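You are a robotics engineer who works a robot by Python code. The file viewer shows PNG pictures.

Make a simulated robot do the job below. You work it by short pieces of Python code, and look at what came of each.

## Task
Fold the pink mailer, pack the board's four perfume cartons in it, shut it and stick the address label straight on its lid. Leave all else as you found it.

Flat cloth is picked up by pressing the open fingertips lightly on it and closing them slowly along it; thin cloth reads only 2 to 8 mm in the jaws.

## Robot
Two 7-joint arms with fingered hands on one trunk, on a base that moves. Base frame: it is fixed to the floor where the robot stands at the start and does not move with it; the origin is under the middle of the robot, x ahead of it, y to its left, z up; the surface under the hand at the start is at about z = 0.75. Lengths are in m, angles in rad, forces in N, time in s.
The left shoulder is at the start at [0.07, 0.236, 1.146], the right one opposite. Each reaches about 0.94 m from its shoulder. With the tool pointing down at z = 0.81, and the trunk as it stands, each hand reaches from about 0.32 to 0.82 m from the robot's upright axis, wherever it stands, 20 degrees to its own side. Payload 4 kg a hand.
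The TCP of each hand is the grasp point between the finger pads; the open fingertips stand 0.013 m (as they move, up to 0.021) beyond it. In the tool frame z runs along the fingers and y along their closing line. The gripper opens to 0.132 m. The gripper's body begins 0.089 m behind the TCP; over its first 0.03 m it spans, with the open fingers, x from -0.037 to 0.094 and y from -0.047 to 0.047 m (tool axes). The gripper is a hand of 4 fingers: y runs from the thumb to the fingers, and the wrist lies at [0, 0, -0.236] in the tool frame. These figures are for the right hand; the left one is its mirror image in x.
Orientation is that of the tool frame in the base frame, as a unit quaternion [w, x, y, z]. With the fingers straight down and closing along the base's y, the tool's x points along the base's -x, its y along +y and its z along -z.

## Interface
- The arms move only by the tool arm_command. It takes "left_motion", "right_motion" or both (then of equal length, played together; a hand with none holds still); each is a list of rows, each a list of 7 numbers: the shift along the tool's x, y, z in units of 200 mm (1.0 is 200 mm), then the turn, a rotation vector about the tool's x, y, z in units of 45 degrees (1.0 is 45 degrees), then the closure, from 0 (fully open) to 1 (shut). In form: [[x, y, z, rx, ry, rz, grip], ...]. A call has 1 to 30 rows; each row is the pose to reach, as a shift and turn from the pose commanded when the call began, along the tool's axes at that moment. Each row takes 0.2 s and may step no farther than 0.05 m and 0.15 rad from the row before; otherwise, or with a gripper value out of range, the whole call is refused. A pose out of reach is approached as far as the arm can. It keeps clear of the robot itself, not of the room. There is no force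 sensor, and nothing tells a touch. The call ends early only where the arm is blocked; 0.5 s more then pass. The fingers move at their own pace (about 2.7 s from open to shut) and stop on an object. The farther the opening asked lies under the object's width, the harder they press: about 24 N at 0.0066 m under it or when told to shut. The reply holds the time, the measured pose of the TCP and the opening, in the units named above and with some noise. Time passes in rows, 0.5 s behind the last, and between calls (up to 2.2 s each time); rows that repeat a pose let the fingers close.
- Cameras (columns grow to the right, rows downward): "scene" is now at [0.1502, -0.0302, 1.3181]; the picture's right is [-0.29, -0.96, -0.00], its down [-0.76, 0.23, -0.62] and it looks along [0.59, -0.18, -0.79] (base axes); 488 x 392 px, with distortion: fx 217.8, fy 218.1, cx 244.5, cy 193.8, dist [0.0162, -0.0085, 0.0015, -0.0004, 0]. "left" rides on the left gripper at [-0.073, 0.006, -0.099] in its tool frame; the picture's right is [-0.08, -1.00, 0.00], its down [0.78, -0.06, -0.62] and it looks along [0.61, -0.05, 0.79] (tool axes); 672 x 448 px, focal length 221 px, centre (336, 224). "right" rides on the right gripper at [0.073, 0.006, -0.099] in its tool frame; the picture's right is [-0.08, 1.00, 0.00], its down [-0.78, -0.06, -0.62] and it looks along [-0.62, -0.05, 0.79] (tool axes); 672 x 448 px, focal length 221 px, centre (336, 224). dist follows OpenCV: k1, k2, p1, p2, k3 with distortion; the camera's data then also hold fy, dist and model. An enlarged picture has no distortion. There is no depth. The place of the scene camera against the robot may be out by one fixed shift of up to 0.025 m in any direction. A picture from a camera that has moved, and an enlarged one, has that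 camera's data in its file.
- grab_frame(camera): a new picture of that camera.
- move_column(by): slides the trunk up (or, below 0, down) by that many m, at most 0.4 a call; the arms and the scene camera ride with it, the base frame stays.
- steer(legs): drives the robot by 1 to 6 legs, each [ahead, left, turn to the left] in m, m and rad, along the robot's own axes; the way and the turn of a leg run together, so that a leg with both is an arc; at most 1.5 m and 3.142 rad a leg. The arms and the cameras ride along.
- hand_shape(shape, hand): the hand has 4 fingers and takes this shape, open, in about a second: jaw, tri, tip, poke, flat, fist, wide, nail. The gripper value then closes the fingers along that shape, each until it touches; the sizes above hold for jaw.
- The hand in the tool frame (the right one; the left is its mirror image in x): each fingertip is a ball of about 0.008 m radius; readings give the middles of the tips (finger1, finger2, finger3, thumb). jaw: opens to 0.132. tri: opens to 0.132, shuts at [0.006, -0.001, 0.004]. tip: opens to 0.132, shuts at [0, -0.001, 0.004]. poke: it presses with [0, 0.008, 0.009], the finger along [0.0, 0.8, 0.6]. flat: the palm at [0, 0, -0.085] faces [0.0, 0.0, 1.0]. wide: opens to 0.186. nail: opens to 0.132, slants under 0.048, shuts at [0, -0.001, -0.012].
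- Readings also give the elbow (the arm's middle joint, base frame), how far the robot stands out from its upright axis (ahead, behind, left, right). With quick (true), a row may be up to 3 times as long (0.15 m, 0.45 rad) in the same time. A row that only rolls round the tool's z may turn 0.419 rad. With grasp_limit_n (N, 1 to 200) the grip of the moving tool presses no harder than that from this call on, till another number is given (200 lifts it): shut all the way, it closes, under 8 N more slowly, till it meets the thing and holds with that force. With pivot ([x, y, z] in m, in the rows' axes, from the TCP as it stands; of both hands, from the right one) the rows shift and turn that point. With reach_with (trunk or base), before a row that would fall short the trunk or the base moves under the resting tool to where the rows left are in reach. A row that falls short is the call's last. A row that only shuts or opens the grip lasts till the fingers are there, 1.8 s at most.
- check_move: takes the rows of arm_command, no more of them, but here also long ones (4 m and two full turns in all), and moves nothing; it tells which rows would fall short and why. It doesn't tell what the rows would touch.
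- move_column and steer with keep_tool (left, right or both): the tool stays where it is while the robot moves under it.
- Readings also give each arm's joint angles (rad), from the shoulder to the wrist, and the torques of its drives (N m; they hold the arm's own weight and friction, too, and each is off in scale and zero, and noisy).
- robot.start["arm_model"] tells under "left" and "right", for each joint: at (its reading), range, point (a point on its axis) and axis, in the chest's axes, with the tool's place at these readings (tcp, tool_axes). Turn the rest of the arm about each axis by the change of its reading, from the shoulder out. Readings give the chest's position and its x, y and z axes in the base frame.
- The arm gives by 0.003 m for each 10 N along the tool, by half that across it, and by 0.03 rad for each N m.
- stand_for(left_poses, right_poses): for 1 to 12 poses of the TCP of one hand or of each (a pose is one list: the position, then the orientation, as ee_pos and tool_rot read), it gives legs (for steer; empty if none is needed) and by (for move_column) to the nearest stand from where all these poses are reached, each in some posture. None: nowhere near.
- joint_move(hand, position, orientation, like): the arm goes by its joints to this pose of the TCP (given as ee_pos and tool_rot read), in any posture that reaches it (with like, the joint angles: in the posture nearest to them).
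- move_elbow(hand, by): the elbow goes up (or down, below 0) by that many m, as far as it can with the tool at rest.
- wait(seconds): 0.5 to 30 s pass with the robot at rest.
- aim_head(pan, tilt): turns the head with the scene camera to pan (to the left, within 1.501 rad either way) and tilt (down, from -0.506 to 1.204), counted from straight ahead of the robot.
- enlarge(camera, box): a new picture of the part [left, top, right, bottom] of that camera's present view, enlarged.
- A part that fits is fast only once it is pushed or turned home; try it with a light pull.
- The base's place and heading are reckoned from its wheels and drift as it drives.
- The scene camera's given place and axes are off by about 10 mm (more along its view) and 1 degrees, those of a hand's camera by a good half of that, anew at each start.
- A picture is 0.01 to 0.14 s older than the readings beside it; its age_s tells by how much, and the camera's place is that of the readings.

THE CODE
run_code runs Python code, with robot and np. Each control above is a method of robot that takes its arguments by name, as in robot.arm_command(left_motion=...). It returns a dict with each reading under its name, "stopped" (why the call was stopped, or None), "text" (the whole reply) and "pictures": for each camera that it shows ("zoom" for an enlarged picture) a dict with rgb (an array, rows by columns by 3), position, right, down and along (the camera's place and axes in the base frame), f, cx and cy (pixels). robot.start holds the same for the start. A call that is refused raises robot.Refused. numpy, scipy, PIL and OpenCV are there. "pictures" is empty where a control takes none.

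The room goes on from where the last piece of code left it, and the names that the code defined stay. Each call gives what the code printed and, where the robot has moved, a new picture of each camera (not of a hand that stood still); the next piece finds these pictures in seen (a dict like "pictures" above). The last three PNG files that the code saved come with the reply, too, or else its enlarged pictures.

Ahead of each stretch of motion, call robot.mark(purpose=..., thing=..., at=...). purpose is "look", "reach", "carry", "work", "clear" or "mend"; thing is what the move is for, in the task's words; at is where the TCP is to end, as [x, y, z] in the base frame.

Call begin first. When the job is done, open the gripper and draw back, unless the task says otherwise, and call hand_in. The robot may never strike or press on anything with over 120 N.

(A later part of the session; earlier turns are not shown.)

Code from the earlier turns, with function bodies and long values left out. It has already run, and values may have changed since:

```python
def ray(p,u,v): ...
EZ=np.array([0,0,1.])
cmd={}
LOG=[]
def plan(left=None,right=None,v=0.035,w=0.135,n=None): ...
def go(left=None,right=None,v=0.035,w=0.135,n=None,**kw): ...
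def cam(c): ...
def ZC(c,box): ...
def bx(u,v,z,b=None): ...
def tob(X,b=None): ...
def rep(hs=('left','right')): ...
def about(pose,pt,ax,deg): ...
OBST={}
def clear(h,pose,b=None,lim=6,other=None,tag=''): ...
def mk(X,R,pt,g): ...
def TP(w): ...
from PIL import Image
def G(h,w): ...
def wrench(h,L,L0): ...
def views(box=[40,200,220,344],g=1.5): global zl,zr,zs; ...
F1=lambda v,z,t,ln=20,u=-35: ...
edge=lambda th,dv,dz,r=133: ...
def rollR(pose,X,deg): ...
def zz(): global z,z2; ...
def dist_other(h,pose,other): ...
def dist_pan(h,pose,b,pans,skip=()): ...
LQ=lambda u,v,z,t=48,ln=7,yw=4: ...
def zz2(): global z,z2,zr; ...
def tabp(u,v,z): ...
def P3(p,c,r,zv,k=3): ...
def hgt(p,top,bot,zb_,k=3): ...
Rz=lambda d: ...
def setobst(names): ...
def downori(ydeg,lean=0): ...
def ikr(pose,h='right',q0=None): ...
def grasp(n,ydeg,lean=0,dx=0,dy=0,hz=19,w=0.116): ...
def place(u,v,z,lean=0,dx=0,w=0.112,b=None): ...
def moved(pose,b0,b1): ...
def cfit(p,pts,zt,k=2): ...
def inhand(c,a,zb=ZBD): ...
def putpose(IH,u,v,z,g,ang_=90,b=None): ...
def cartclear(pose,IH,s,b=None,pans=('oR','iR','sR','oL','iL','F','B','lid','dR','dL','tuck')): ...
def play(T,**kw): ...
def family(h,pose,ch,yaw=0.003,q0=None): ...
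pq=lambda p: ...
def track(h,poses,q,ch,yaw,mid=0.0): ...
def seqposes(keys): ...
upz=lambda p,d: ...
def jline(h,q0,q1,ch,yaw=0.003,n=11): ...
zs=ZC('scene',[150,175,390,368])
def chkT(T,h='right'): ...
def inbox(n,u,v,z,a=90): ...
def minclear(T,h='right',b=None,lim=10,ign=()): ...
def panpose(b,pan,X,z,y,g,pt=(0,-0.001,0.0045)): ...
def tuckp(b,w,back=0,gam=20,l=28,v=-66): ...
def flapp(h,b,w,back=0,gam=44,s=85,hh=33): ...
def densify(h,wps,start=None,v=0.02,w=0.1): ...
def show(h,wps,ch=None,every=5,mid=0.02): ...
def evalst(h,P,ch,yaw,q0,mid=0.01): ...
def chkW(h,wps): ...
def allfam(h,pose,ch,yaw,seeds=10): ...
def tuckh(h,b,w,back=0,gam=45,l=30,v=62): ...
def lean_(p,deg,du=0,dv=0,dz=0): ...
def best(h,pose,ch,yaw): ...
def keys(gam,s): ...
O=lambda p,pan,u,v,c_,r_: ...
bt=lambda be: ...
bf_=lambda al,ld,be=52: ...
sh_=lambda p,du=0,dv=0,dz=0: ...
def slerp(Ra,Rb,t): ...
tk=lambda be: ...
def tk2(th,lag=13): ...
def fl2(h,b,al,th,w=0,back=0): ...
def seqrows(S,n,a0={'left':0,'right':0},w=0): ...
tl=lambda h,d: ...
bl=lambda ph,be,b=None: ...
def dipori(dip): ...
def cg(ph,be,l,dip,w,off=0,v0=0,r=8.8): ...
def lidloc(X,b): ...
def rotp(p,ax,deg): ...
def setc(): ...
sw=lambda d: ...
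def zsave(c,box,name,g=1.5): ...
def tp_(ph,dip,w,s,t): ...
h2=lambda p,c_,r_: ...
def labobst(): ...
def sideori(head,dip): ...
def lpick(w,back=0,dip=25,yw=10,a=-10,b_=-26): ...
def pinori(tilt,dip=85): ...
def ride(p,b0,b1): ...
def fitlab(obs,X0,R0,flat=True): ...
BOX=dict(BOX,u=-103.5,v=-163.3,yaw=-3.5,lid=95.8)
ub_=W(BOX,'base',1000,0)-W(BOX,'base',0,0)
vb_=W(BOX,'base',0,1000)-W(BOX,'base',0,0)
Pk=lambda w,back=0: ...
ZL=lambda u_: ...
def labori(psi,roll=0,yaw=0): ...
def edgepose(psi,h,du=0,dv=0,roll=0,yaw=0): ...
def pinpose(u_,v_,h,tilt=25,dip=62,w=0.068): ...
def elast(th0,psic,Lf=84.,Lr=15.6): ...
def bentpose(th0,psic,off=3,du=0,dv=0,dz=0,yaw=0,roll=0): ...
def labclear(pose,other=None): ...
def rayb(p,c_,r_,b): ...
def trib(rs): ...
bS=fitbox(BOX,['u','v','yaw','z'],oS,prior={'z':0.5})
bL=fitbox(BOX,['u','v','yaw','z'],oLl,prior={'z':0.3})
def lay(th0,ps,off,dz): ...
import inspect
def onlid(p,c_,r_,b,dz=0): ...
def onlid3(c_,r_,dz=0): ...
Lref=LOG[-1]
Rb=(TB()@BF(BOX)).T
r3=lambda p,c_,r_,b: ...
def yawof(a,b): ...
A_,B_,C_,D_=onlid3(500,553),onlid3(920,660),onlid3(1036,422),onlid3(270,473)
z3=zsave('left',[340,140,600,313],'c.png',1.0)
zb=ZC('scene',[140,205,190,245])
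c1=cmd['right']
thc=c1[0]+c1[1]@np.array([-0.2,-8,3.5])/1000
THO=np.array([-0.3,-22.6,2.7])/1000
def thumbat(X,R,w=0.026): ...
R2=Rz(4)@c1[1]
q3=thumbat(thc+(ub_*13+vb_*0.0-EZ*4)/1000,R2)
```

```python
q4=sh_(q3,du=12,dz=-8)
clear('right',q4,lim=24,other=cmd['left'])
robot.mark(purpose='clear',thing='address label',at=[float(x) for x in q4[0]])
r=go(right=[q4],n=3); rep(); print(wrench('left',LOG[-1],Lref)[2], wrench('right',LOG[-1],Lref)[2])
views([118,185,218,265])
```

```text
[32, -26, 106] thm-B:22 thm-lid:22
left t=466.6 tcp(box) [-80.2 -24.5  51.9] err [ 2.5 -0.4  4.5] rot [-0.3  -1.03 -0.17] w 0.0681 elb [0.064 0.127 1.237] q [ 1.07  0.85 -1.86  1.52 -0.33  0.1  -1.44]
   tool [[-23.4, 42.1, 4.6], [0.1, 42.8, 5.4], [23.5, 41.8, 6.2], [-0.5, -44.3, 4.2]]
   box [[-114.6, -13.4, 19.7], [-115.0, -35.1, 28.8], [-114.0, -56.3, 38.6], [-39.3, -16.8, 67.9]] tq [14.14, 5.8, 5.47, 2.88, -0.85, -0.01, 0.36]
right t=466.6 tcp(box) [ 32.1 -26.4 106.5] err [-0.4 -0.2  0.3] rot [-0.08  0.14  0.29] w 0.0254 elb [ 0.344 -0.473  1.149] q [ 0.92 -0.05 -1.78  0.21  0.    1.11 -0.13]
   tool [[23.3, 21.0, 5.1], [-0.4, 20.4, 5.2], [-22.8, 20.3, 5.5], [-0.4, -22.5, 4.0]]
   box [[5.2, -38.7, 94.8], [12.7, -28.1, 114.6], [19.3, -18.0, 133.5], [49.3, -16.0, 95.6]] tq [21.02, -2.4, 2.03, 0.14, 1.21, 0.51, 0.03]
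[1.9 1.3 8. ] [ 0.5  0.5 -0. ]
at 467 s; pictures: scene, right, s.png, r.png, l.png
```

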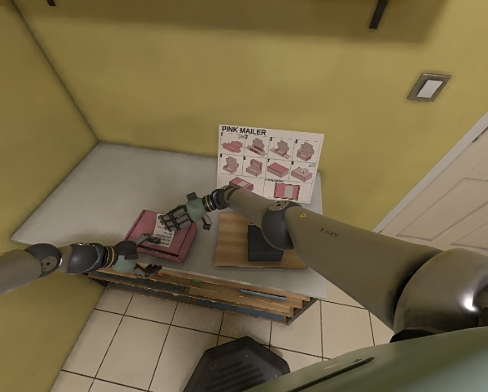

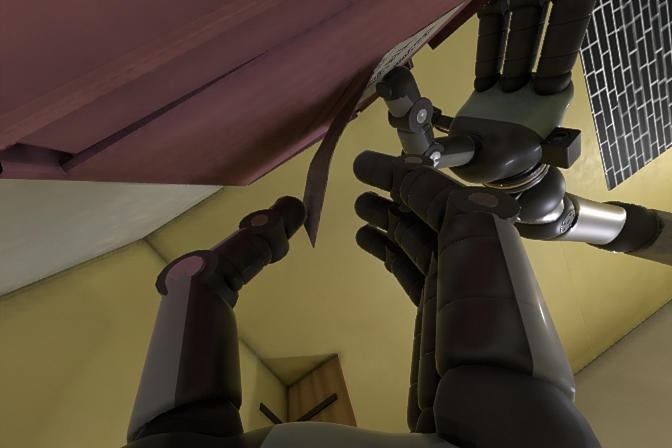

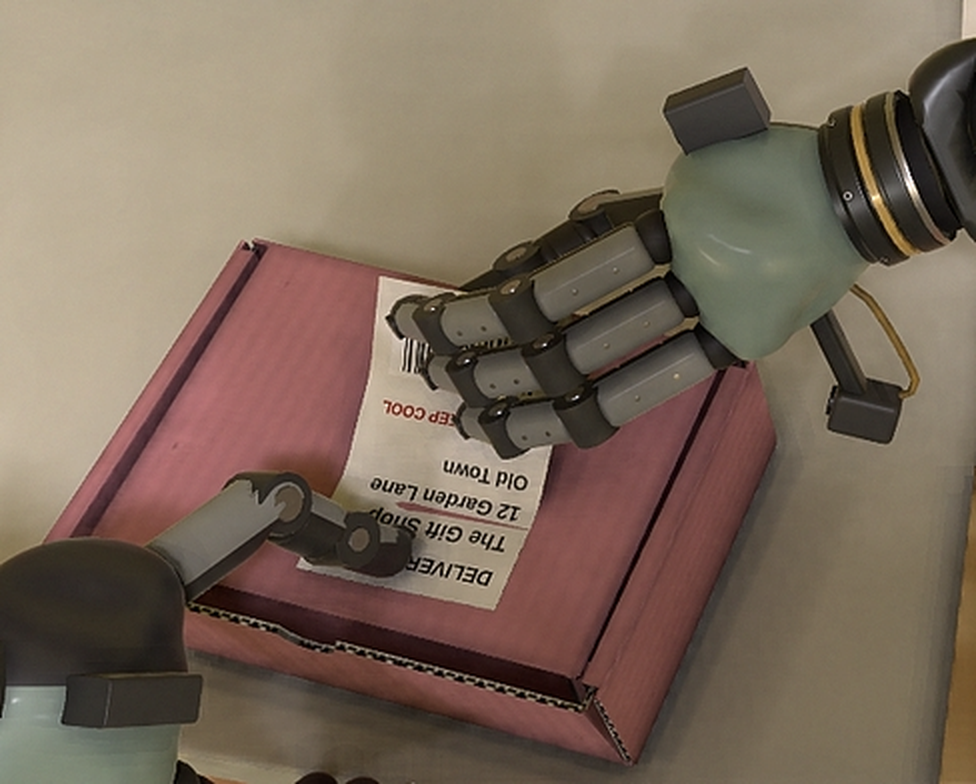

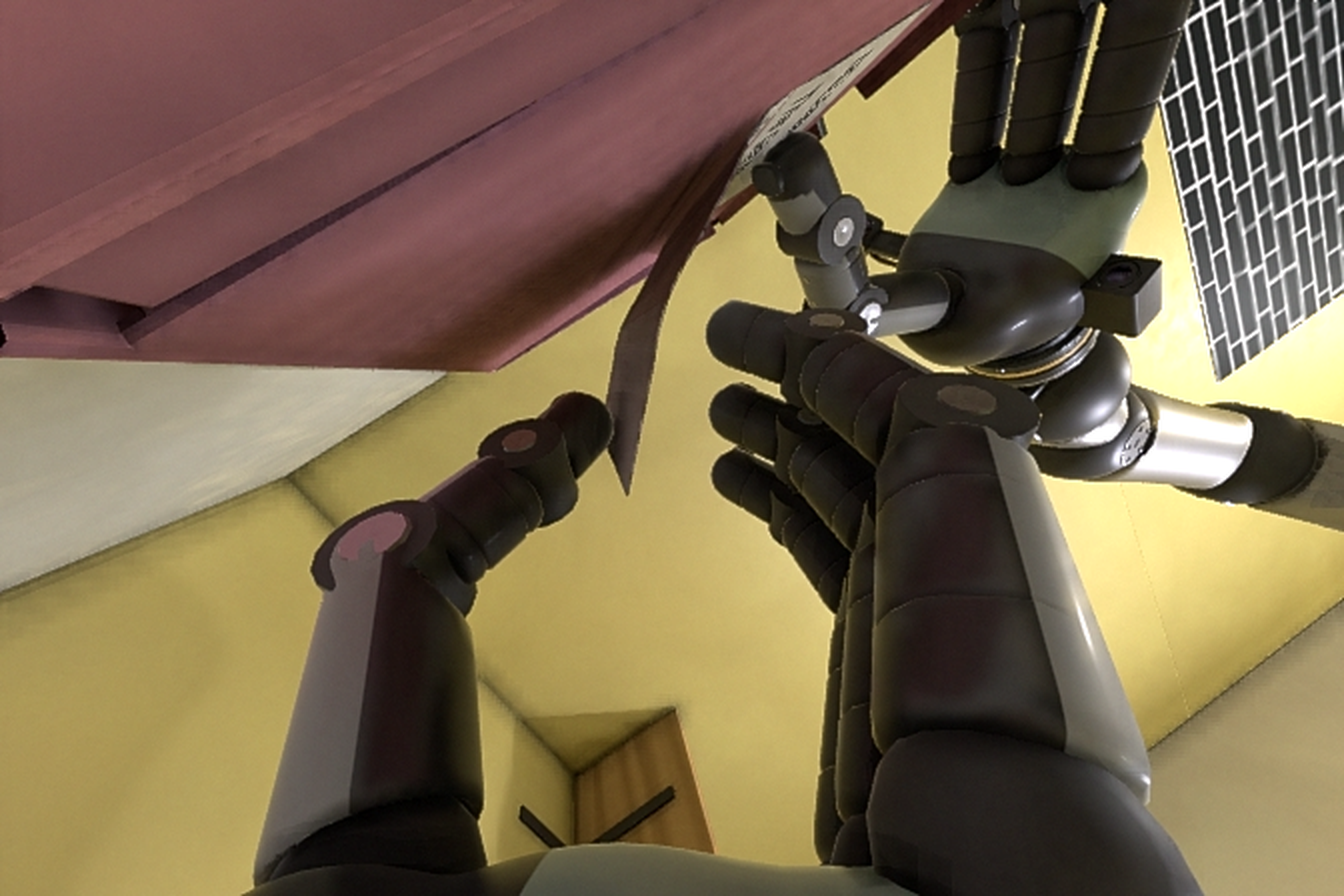

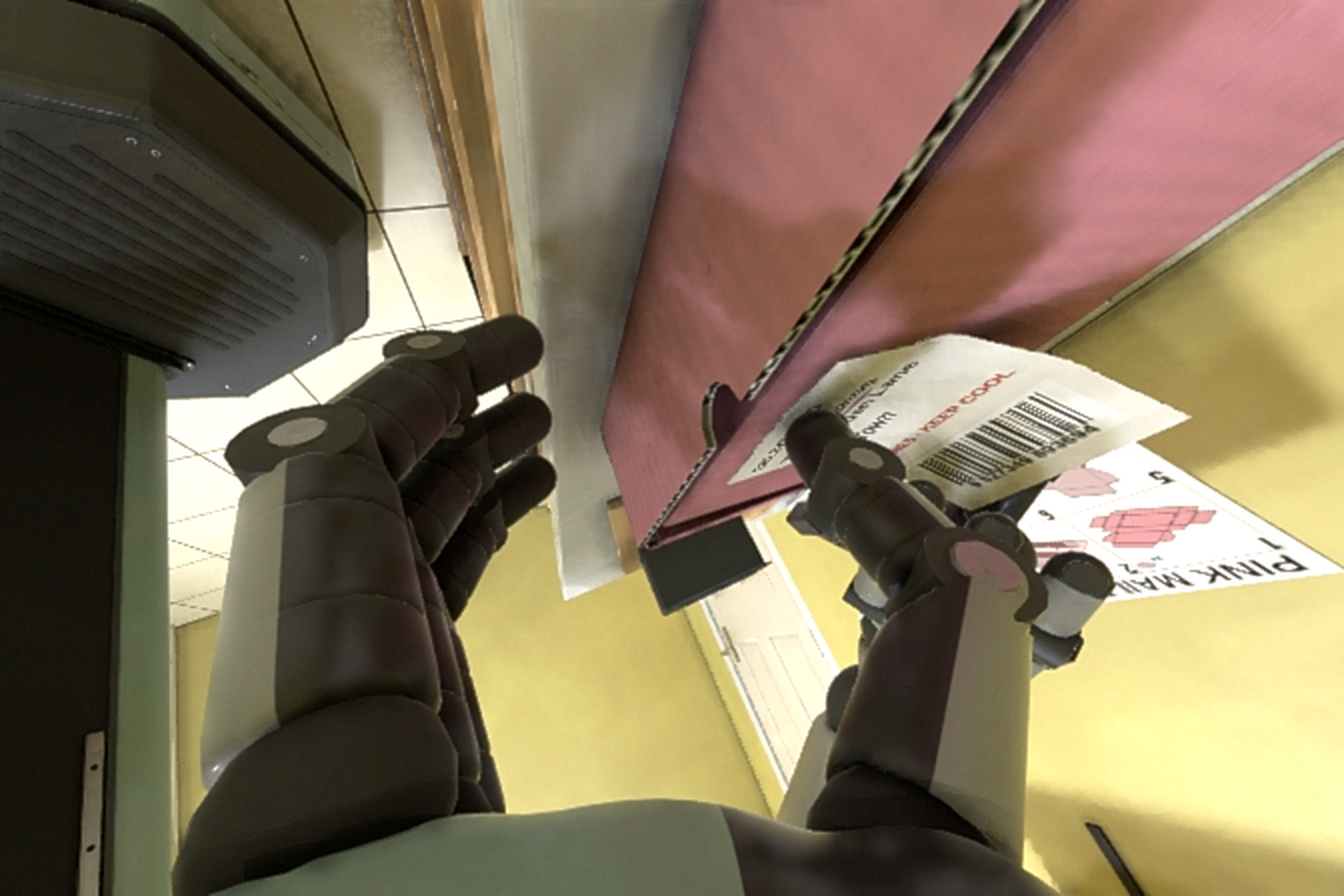

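```python
z2=ZC('scene',[140,228,185,264]); 
Image.fromarray(np.clip(z2['rgb']*1.5,0,255).astype(np.uint8)).resize((z2['rgb'].shape[1]*3,z2['rgb'].shape[0]*3),Image.LANCZOS).save('a.png')
z3=zsave('left',[340,140,600,313],'c.png',1.0)
zb=zsave('scene',[140,205,190,245],'b.png',1.5)
```

```text
at 467 s; pictures: a.png, c.png, b.png
```

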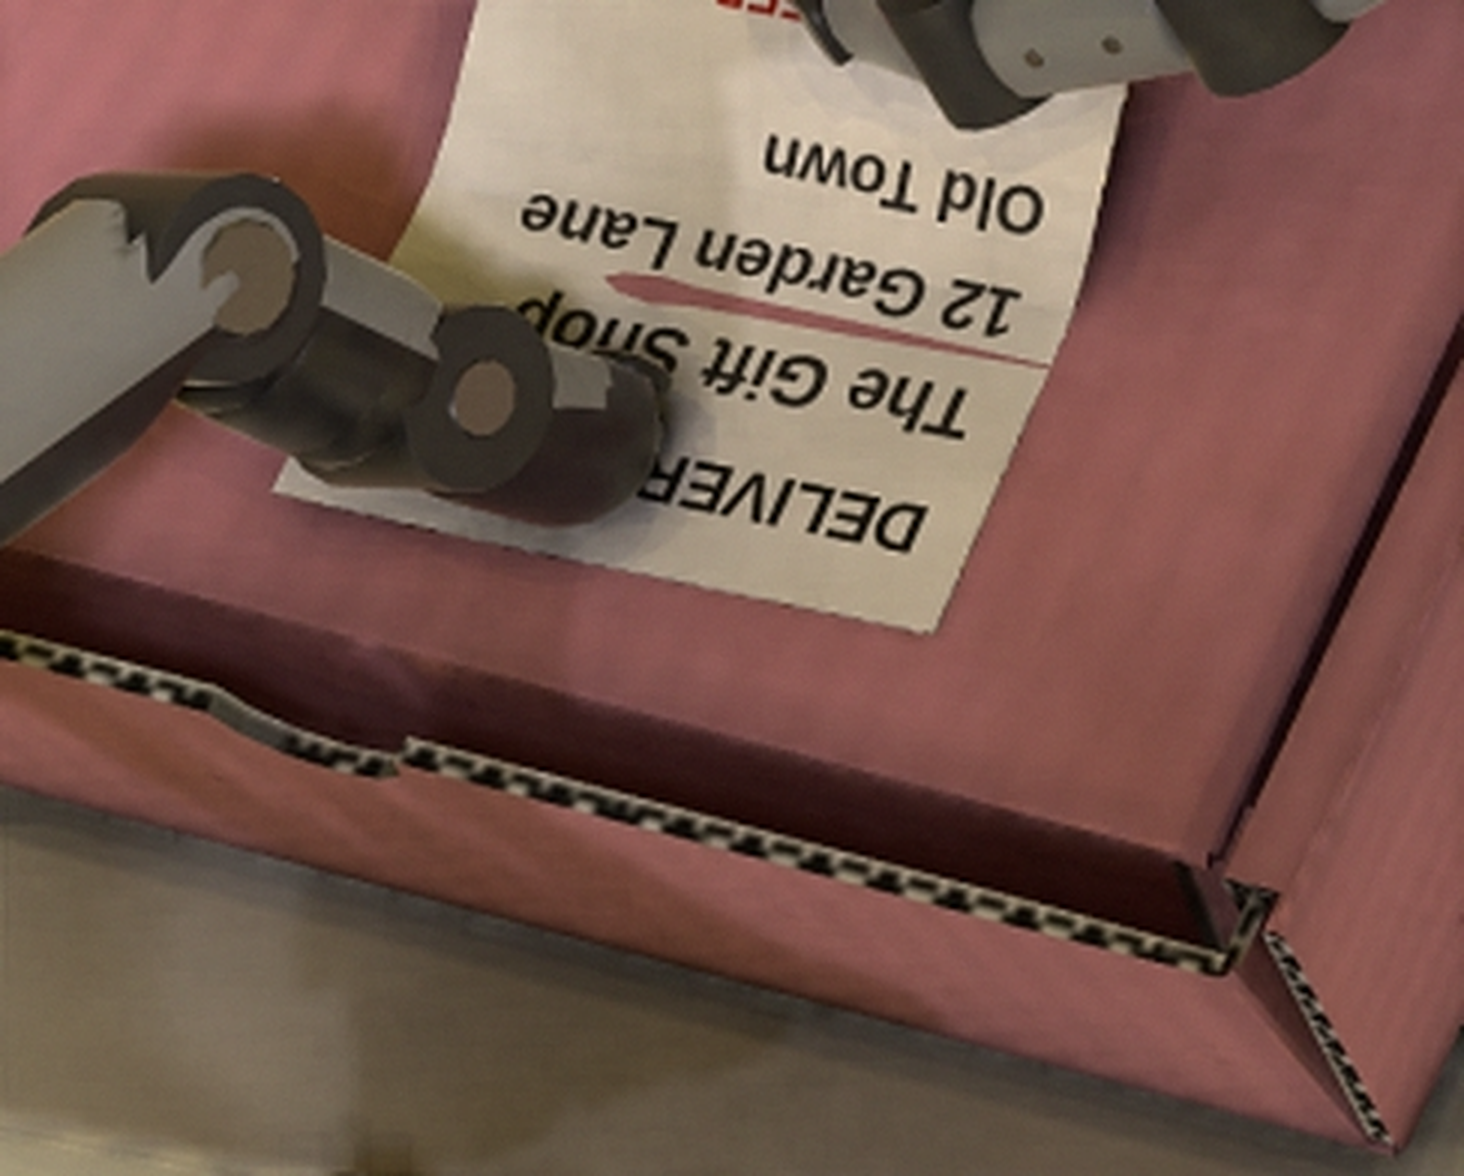

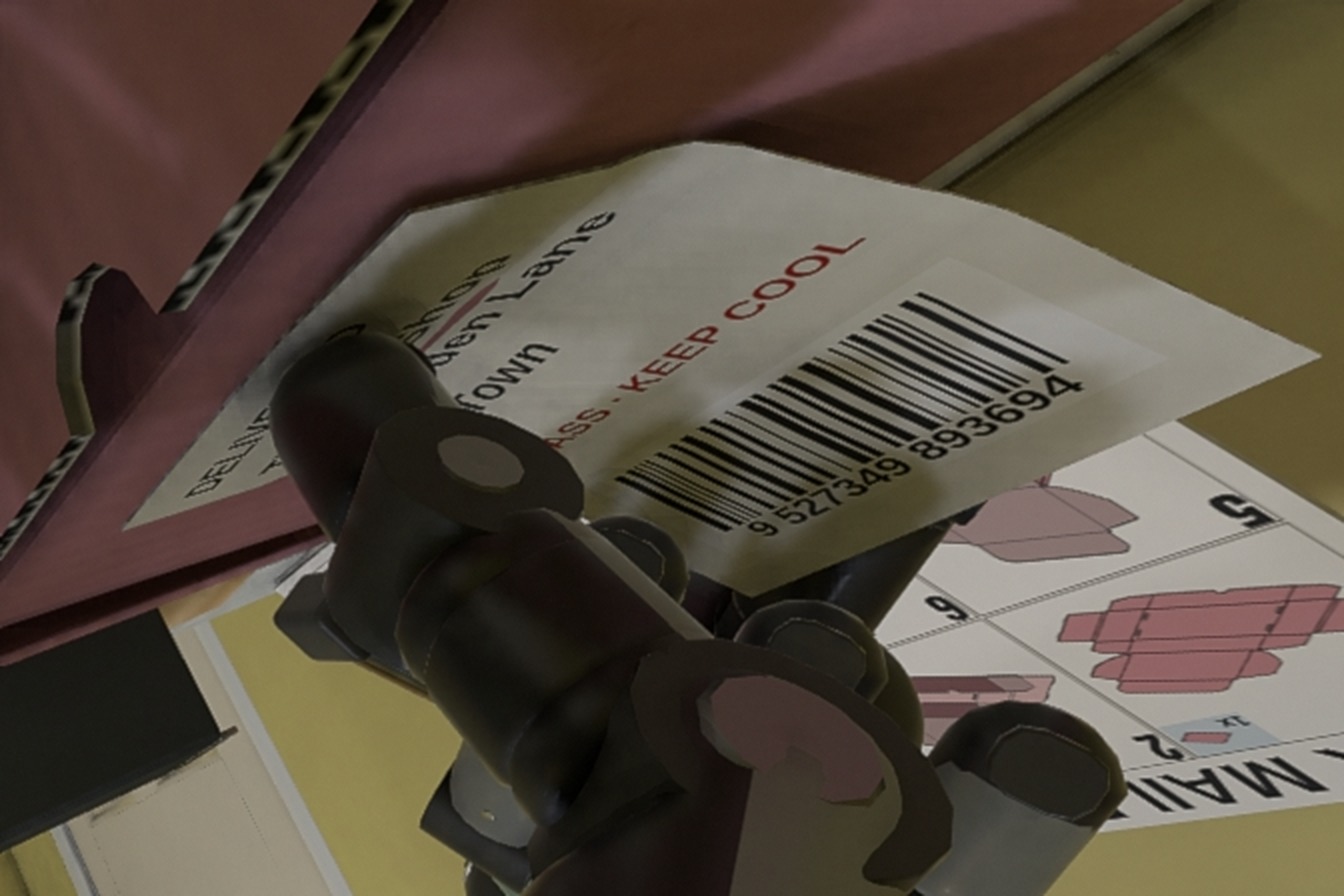

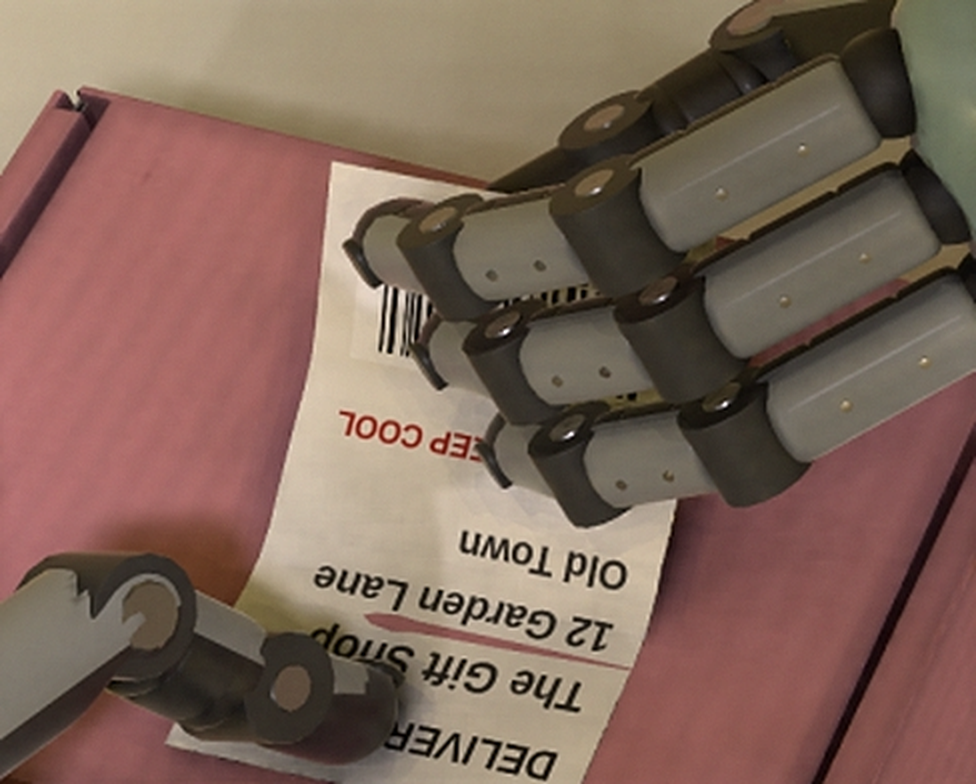

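```python
A_,B_,C_=onlid3(272,491),onlid3(936,633),onlid3(1050,367); print(A_,B_,C_)
print('front',yawof(A_,B_),'right edge',np.degrees(np.arctan2((C_-B_)[1],(C_-B_)[0])),'lid',yawof(onlid3(0,546),onlid3(1200,866)))
for nm_,s_,l_ in(('FL',(331,162),(1321,355)),('NL',(165,743),(411,212))):
    print(nm_,trib([rayb(zb,*s_,bS),rayb(z3,*l_,bL)]))
print(trib([r3(z2,936,633,bS),rayb(z3,123,529,bL)]))
```

```text
[-48.3  19.5  58.8] [-45.5 -57.6  58.8] [-14.  -56.1  59.9]
front 2.1 right edge 2.7263109939062655 lid -0.4
FL (array([ 48.2,  21.1, 105.7]), [1.3, 1.3])
NL (array([-50. ,  17.3,  60.4]), [1.3, 1.3])
(array([-47. , -58.6,  59.1]), [1.5, 1.5])
at 467 s; pictures: none, as the robot has not moved
```

```python
q5=about(sh_(q4,du=17,dv=-8,dz=11),bx(66,-24,106),EZ,-8)
T=plan(right=[q5],n=3); minclear(T['right'],'right',lim=24); chkT(T['right'],'right')
print([np.round(tob(p[0]+p[1]@THO,BOX),1) for p in T['right']])
```

```text
every row is in reach
[array([ 53.2, -18.3,  97.4]), array([ 58.8, -21.1, 101.1]), array([ 64.4, -23.8, 104.7]), array([ 67.2, -25.2, 106.6])]
at 467 s; pictures: scene
```

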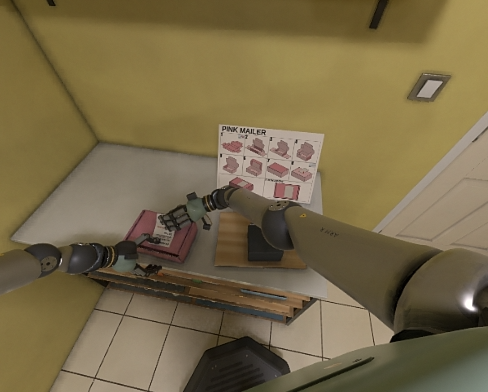

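```python
robot.mark(purpose='clear',thing='address label',at=[float(x) for x in q5[0]])
r=play(T); rep(); print(wrench('left',LOG[-1],Lref)[2], wrench('right',LOG[-1],Lref)[2])
views([118,185,218,265])
```

```text
left t=468.5 tcp(box) [-80.3 -24.5  51.9] err [ 2.4 -0.4  4.5] rot [-0.34 -1.   -0.02] w 0.068 elb [0.064 0.127 1.237] q [ 1.07  0.85 -1.86  1.52 -0.33  0.1  -1.44]
   tool [[-23.4, 42.1, 4.6], [0.1, 42.8, 5.4], [23.5, 41.8, 6.2], [-0.6, -44.0, 3.0]]
   box [[-114.7, -13.5, 19.7], [-115.1, -35.2, 28.8], [-114.0, -56.4, 38.6], [-40.3, -16.3, 68.6]] tq [13.81, 5.99, 5.17, 1.91, -0.81, -0.04, 0.33]
right t=468.5 tcp(box) [ 47.9 -32.1 117.2] err [-0.3 -0.3  0. ] rot [-0.04 -0.07 -0.04] w 0.0254 elb [ 0.385 -0.557  1.156] q [ 0.93  0.21 -1.72  0.72  0.04  0.75 -0.11]
   tool [[23.3, 21.0, 5.1], [-0.4, 20.4, 5.2], [-22.8, 20.3, 5.5], [-0.4, -22.5, 4.0]]
   box [[19.6, -40.3, 105.4], [28.5, -30.9, 125.2], [36.4, -21.9, 144.1], [66.5, -24.3, 106.4]] tq [20.08, -0.53, 5.33, 1.91, 1.39, 0.44, -0.02]
[1.4 0.8 9.3] [ 0.4  0.8 -1.4]
at 468 s; pictures: scene, right, s.png, r.png, l.png
```

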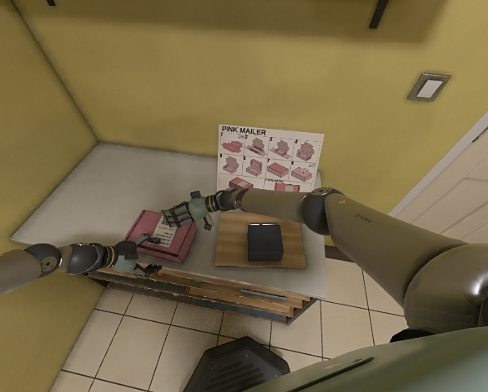

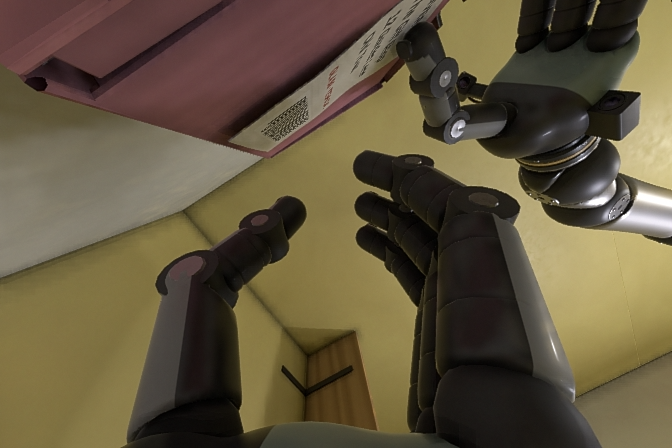

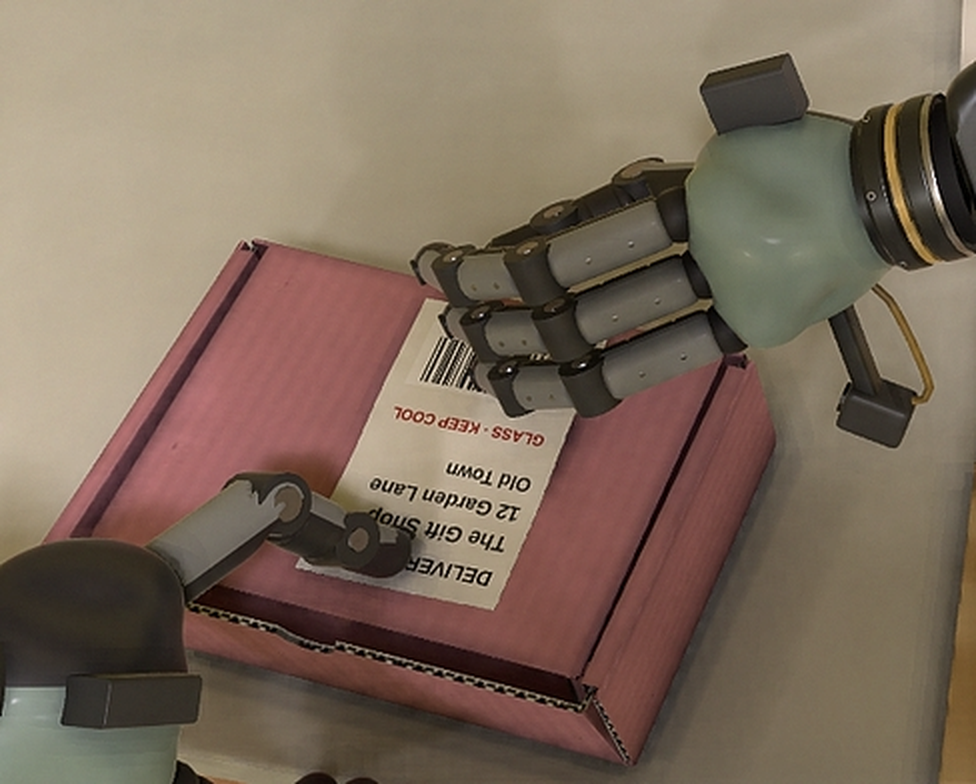

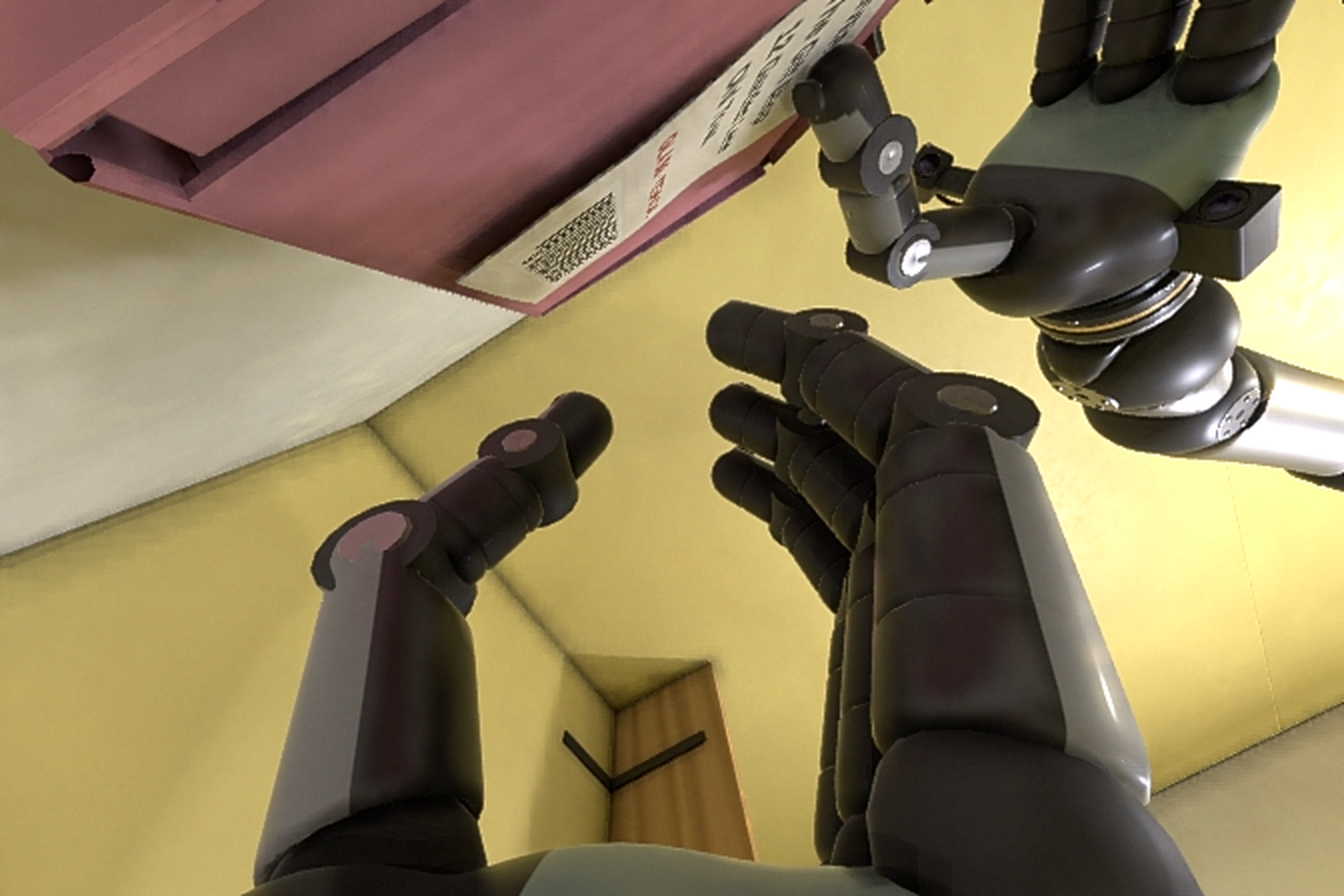

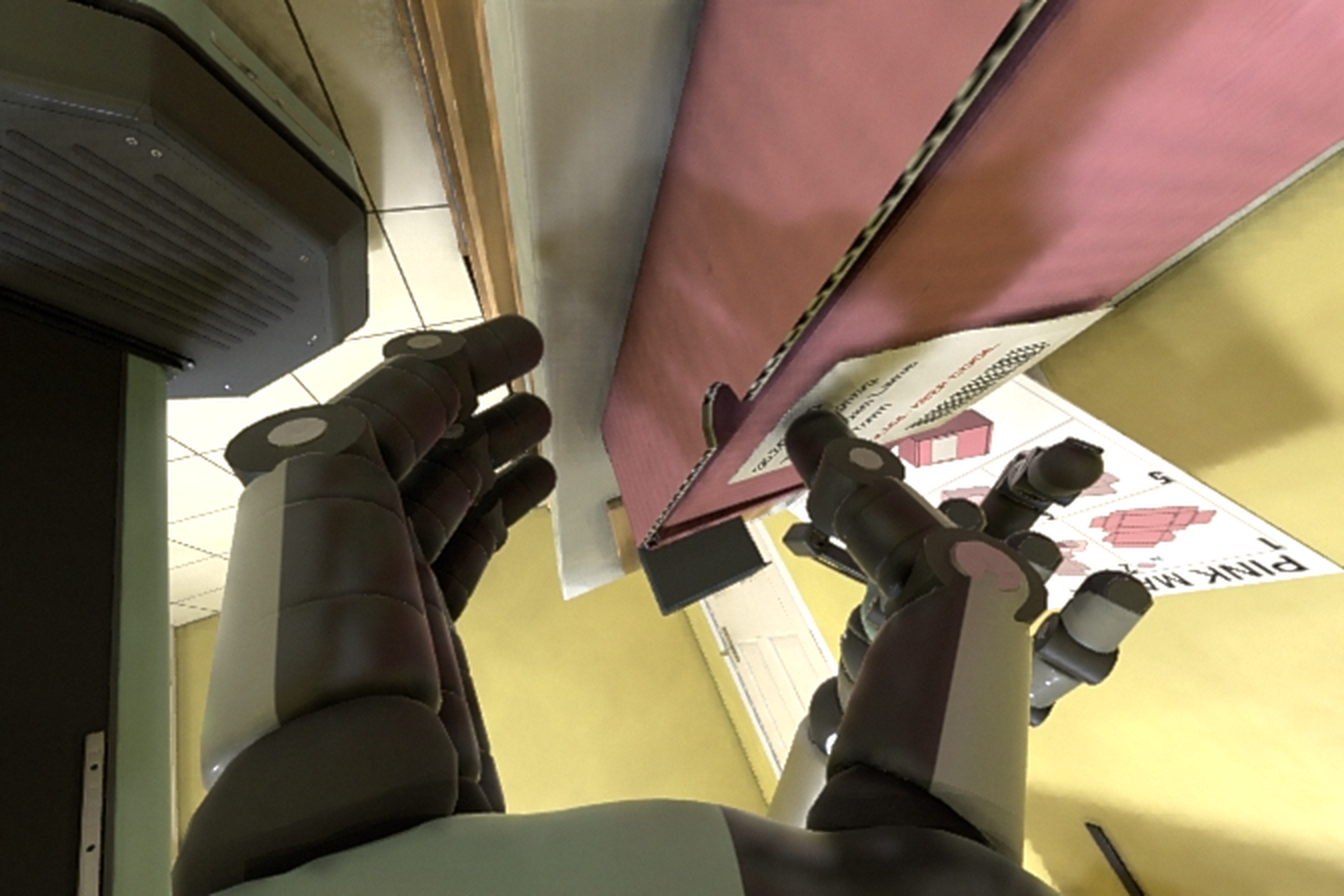

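```python
zb=zsave('scene',[140,205,195,260],'b.png',1.5)
z3=zsave('left',[350,130,570,277],'c.png',1.2)
z4=zsave('right',[200,0,440,160],'a.png',2.0)
for p in[(297,568),(425,297),(495,610),(575,410)]: print(onlid(zs,*p,bS,0.8))
```

```text
[-48.9  18.2  59.5]
[66.6 26.  63.4]
[-45.9 -58.3  59.6]
[ 35.2 -52.2  62.3]
at 468 s; pictures: b.png, c.png, a.png
```

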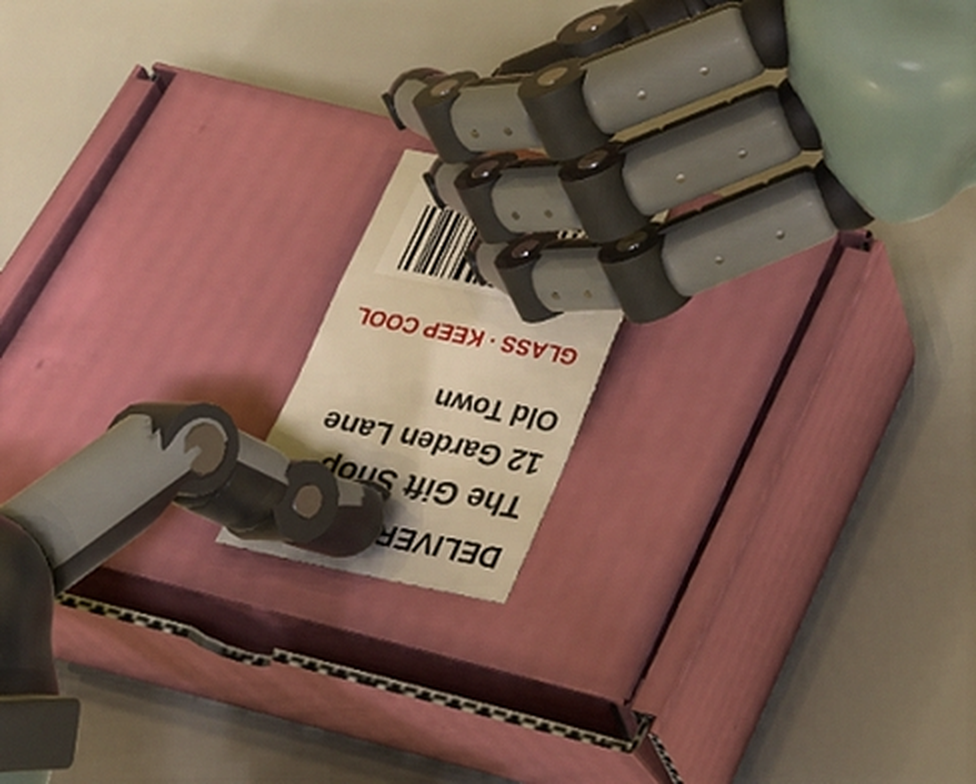

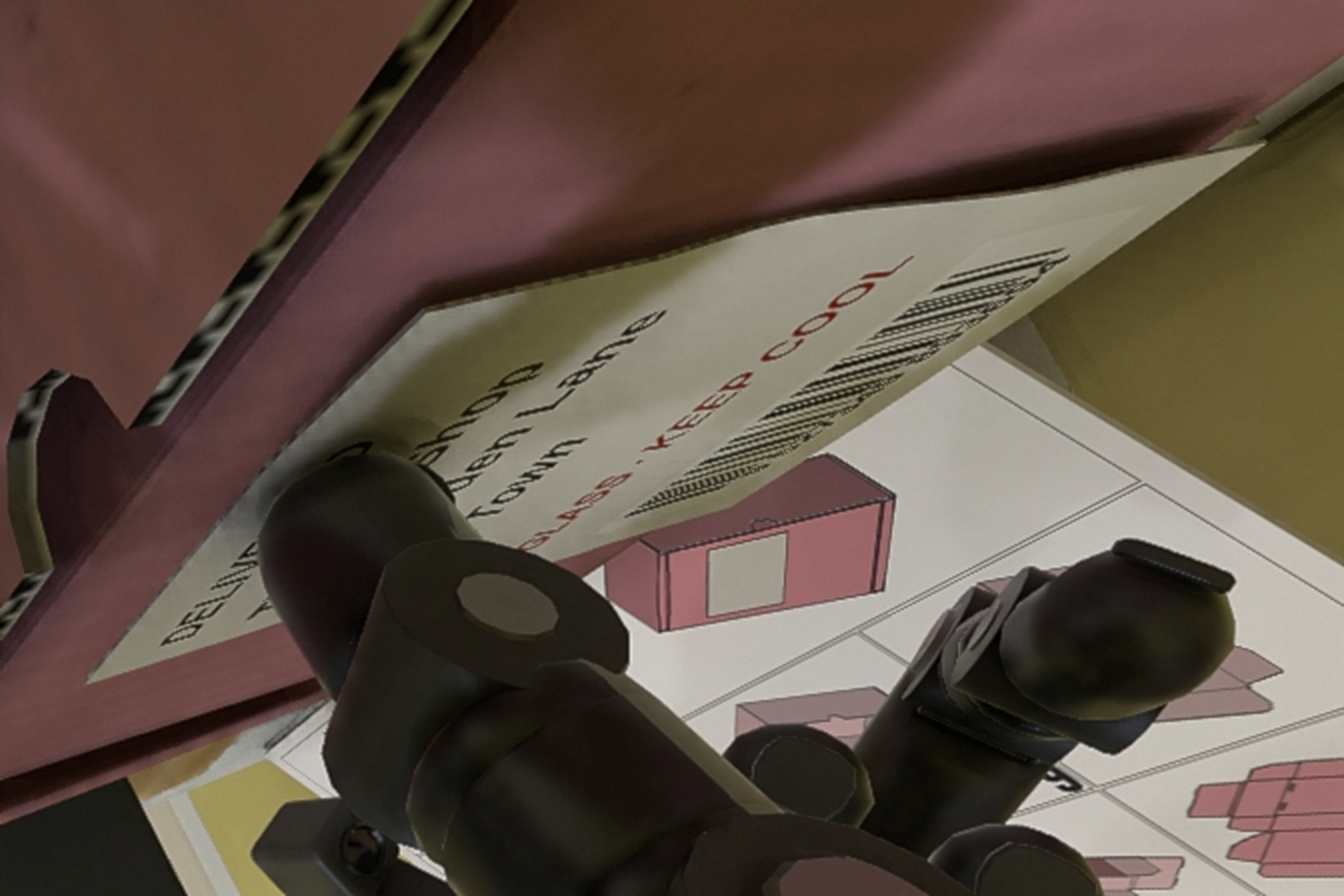

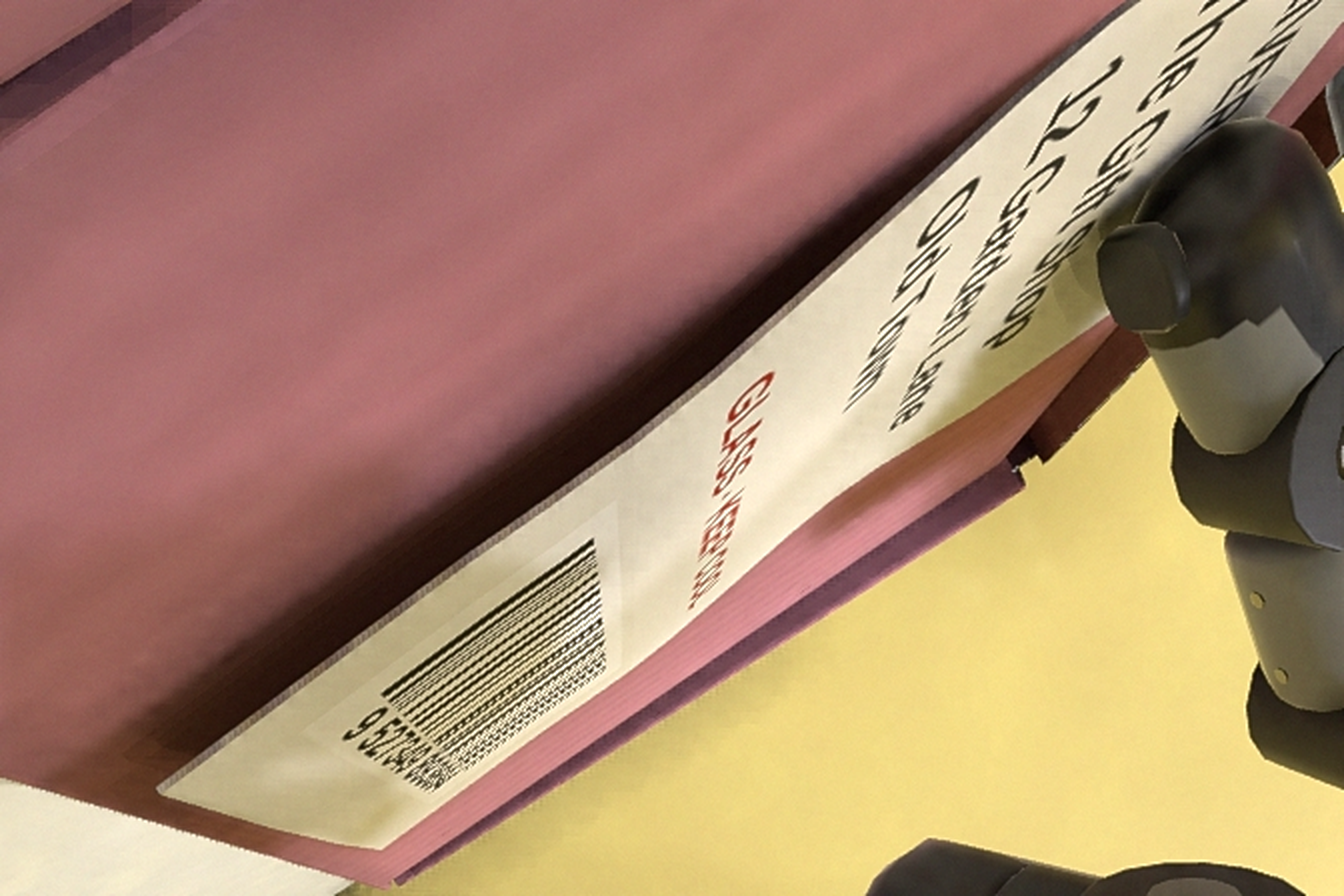

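```python
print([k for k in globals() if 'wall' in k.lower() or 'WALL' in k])
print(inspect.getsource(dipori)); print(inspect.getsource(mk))
for n,(c,R_,hs) in OBST.items(): print(n,np.round(tob(c,BOX)),hs)
wL=0.068
F2=np.array([0.05,42.3,5.4])/1000
def vlab(u_): return -20.0+(u_+47.3)*np.tan(np.radians(2.4))
def dab(u_,h,dip=75,dv=0): 
    R=Rz(2.4)@dipori(dip); return (bx(u_,vlab(u_)+dv,ZL(u_)+9.8+h)-R@F2,R,G('left',wL))
qR=sh_((q5[0],q5[1],G('right',0.08)),du=-15,dv=-125,dz=40)
clear('right',qR,lim=45)
for u_ in(-39,-17,0,21,38,59): 
    clear('left',dab(u_,0),lim=14,other=qR); print(dist_other('left',dab(u_,0),qR))
chkW('left',[sh_(cmd['left'],dz=20),dab(-45,25),dab(-39,0),dab(0,0),dab(59,0),dab(59,-8)])
chkW('right',[qR])
```

```text
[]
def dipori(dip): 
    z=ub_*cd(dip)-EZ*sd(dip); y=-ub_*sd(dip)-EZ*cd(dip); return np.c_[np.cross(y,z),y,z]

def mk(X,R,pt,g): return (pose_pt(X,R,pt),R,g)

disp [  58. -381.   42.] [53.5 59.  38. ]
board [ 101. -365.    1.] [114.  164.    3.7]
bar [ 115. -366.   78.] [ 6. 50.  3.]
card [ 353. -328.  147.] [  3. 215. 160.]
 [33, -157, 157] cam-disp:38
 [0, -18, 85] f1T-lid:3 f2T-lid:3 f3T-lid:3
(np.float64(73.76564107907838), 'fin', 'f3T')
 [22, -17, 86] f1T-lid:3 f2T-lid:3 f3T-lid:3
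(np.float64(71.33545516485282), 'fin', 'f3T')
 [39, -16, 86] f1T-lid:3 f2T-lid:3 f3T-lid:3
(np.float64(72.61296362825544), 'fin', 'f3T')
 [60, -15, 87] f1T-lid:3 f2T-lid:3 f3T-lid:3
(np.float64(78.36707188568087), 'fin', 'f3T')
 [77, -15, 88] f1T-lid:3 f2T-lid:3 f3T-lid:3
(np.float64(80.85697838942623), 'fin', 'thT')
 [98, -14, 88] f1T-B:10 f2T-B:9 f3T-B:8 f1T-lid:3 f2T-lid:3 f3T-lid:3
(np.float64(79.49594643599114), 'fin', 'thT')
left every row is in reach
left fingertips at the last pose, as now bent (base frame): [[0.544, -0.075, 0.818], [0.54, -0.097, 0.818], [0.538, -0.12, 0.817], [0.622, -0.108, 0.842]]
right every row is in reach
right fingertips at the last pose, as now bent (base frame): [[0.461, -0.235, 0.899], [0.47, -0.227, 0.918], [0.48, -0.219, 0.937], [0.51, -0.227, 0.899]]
at 468 s; pictures: scene
```

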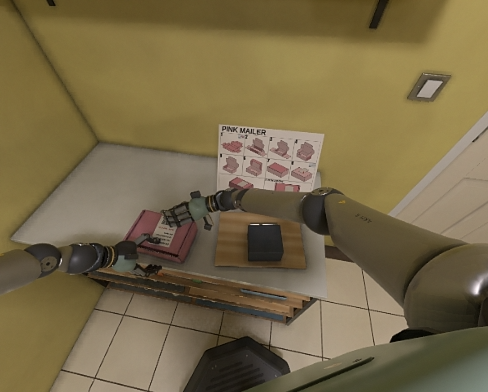

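```python
ps=cam('scene'); zt=bx(0,0,0)[2]; print(zt)
for c_,r_ in((100,142),(56,191),(14,238)):
    o,d=ray(ps,c_,r_); print(np.round(o+d*(zt-o[2])/d[2],3))
cl=cmd['left']
wpl=[sh_(cl,dz=22), (sh_(slerp(cl,dab(-39,10),0.35),dz=48)[0]-0*ub_, slerp(cl,dab(-39,10),0.35)[1],cl[2]) if False else None]
```

```text
0.7526
[1.033 0.457 0.753]
[0.683 0.486 0.753]
[0.449 0.505 0.753]
at 468 s; pictures: none, as the robot has not moved
```

```python
Rd=dab(0,0)[1]; gL=cl[2]
def fat(u_,v_,z_,t): 
    R=slerp(cl[1],Rd,t); return (bx(u_,v_,z_)-R@F2,R,gL)
print(tob(cl[0]+cl[1]@F2,BOX))
wl=[fat(-117,-34,48,0.15),fat(-100,-28,80,0.6),fat(-62,-22,90,0.95),dab(-39,6)]
wr=[sh_((q5[0],q5[1],G('right',0.04)),du=-4,dv=-45,dz=22),qR]
T=plan(left=wl,right=wr,v=0.028); print(len(T['left']))
minclear(T['left'],'left',lim=16); minclear(T['right'],'right',lim=25)
print([round(dist_other('left',a,b)[0]) for a,b in zip(T['left'],T['right'])])
print([np.round(tob(p[0]+p[1]@TP(wL),BOX)).tolist() for p in T['left']])
chkT(T['left'],'left'); chkT(T['right'],'right')
```

```text
[-117.54111708  -34.69027125   25.14130536]
7
[-82, -25, 59] thT-lid:6
 [-9, -19, 97] f1T-lid:15 f2T-lid:15 f3T-lid:15
 [0, -18, 91] f1T-lid:9 f2T-lid:9 f3T-lid:9
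[57, 63, 70, 73, 70, 67, 73]
[[-41.0, -18.0, 74.0], [-35.0, -19.0, 91.0], [-25.0, -19.0, 104.0], [-8.0, -19.0, 112.0], [15.0, -18.0, 114.0], [34.0, -17.0, 105.0], [44.0, -16.0, 99.0]]
every row is in reach
every row is in reach
at 468 s; pictures: scene
```

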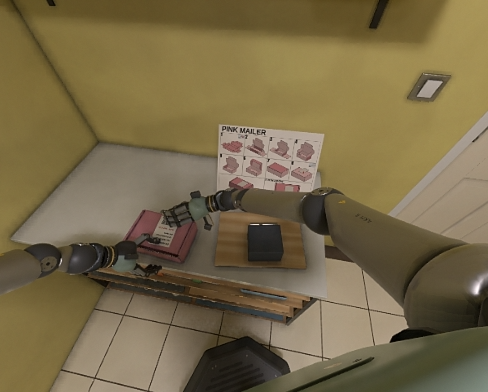

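```python
T=plan(left=wl,right=wr,n=8)
robot.mark(purpose='reach',thing='address label',at=[float(x) for x in wl[-1][0]])
r=play(T,grasp_limit_n=20); rep(); Lref=LOG[-1]
views([118,185,218,265])
```

```text
left t=471.4 tcp(box) [  2.1 -18.7  91.8] err [ 1.6 -0.8  0.8] rot [-0.35 -0.09 -0.27] w 0.0676 elb [0.19  0.063 1.28 ] q [ 1.34  0.48 -1.9   1.4  -0.85 -0.24 -1.18]
   tool [[-23.4, 42.1, 4.6], [0.1, 42.8, 5.4], [23.5, 41.8, 6.2], [-0.4, -42.5, 4.1]]
   box [[-38.2, 3.2, 76.3], [-37.8, -20.3, 75.4], [-35.8, -43.7, 75.1], [44.1, -16.6, 98.9]] tq [24.01, 1.44, 10.16, 1.27, 0.53, -0.11, 0.16]
right t=471.4 tcp(box) [  33.1 -157.6  157.5] err [-0.1 -0.8  0.3] rot [ 0.07 -0.09  0.11] w 0.0799 elb [ 0.394 -0.712  1.194] q [ 0.96  0.68 -1.74  1.35  0.04  0.58 -0.17]
   tool [[23.6, 48.4, 4.8], [-0.3, 48.1, 6.5], [-23.0, 48.1, 5.6], [0.2, -49.8, 3.5]]
   box [[-19.2, -171.2, 157.7], [-11.0, -160.4, 177.5], [-2.7, -152.3, 197.0], [75.5, -145.4, 134.1]] tq [17.61, 3.28, 7.19, 2.82, 1.35, 0.5, -0.02]
at 471 s; pictures: scene, right, left, s.png, r.png, l.png
```

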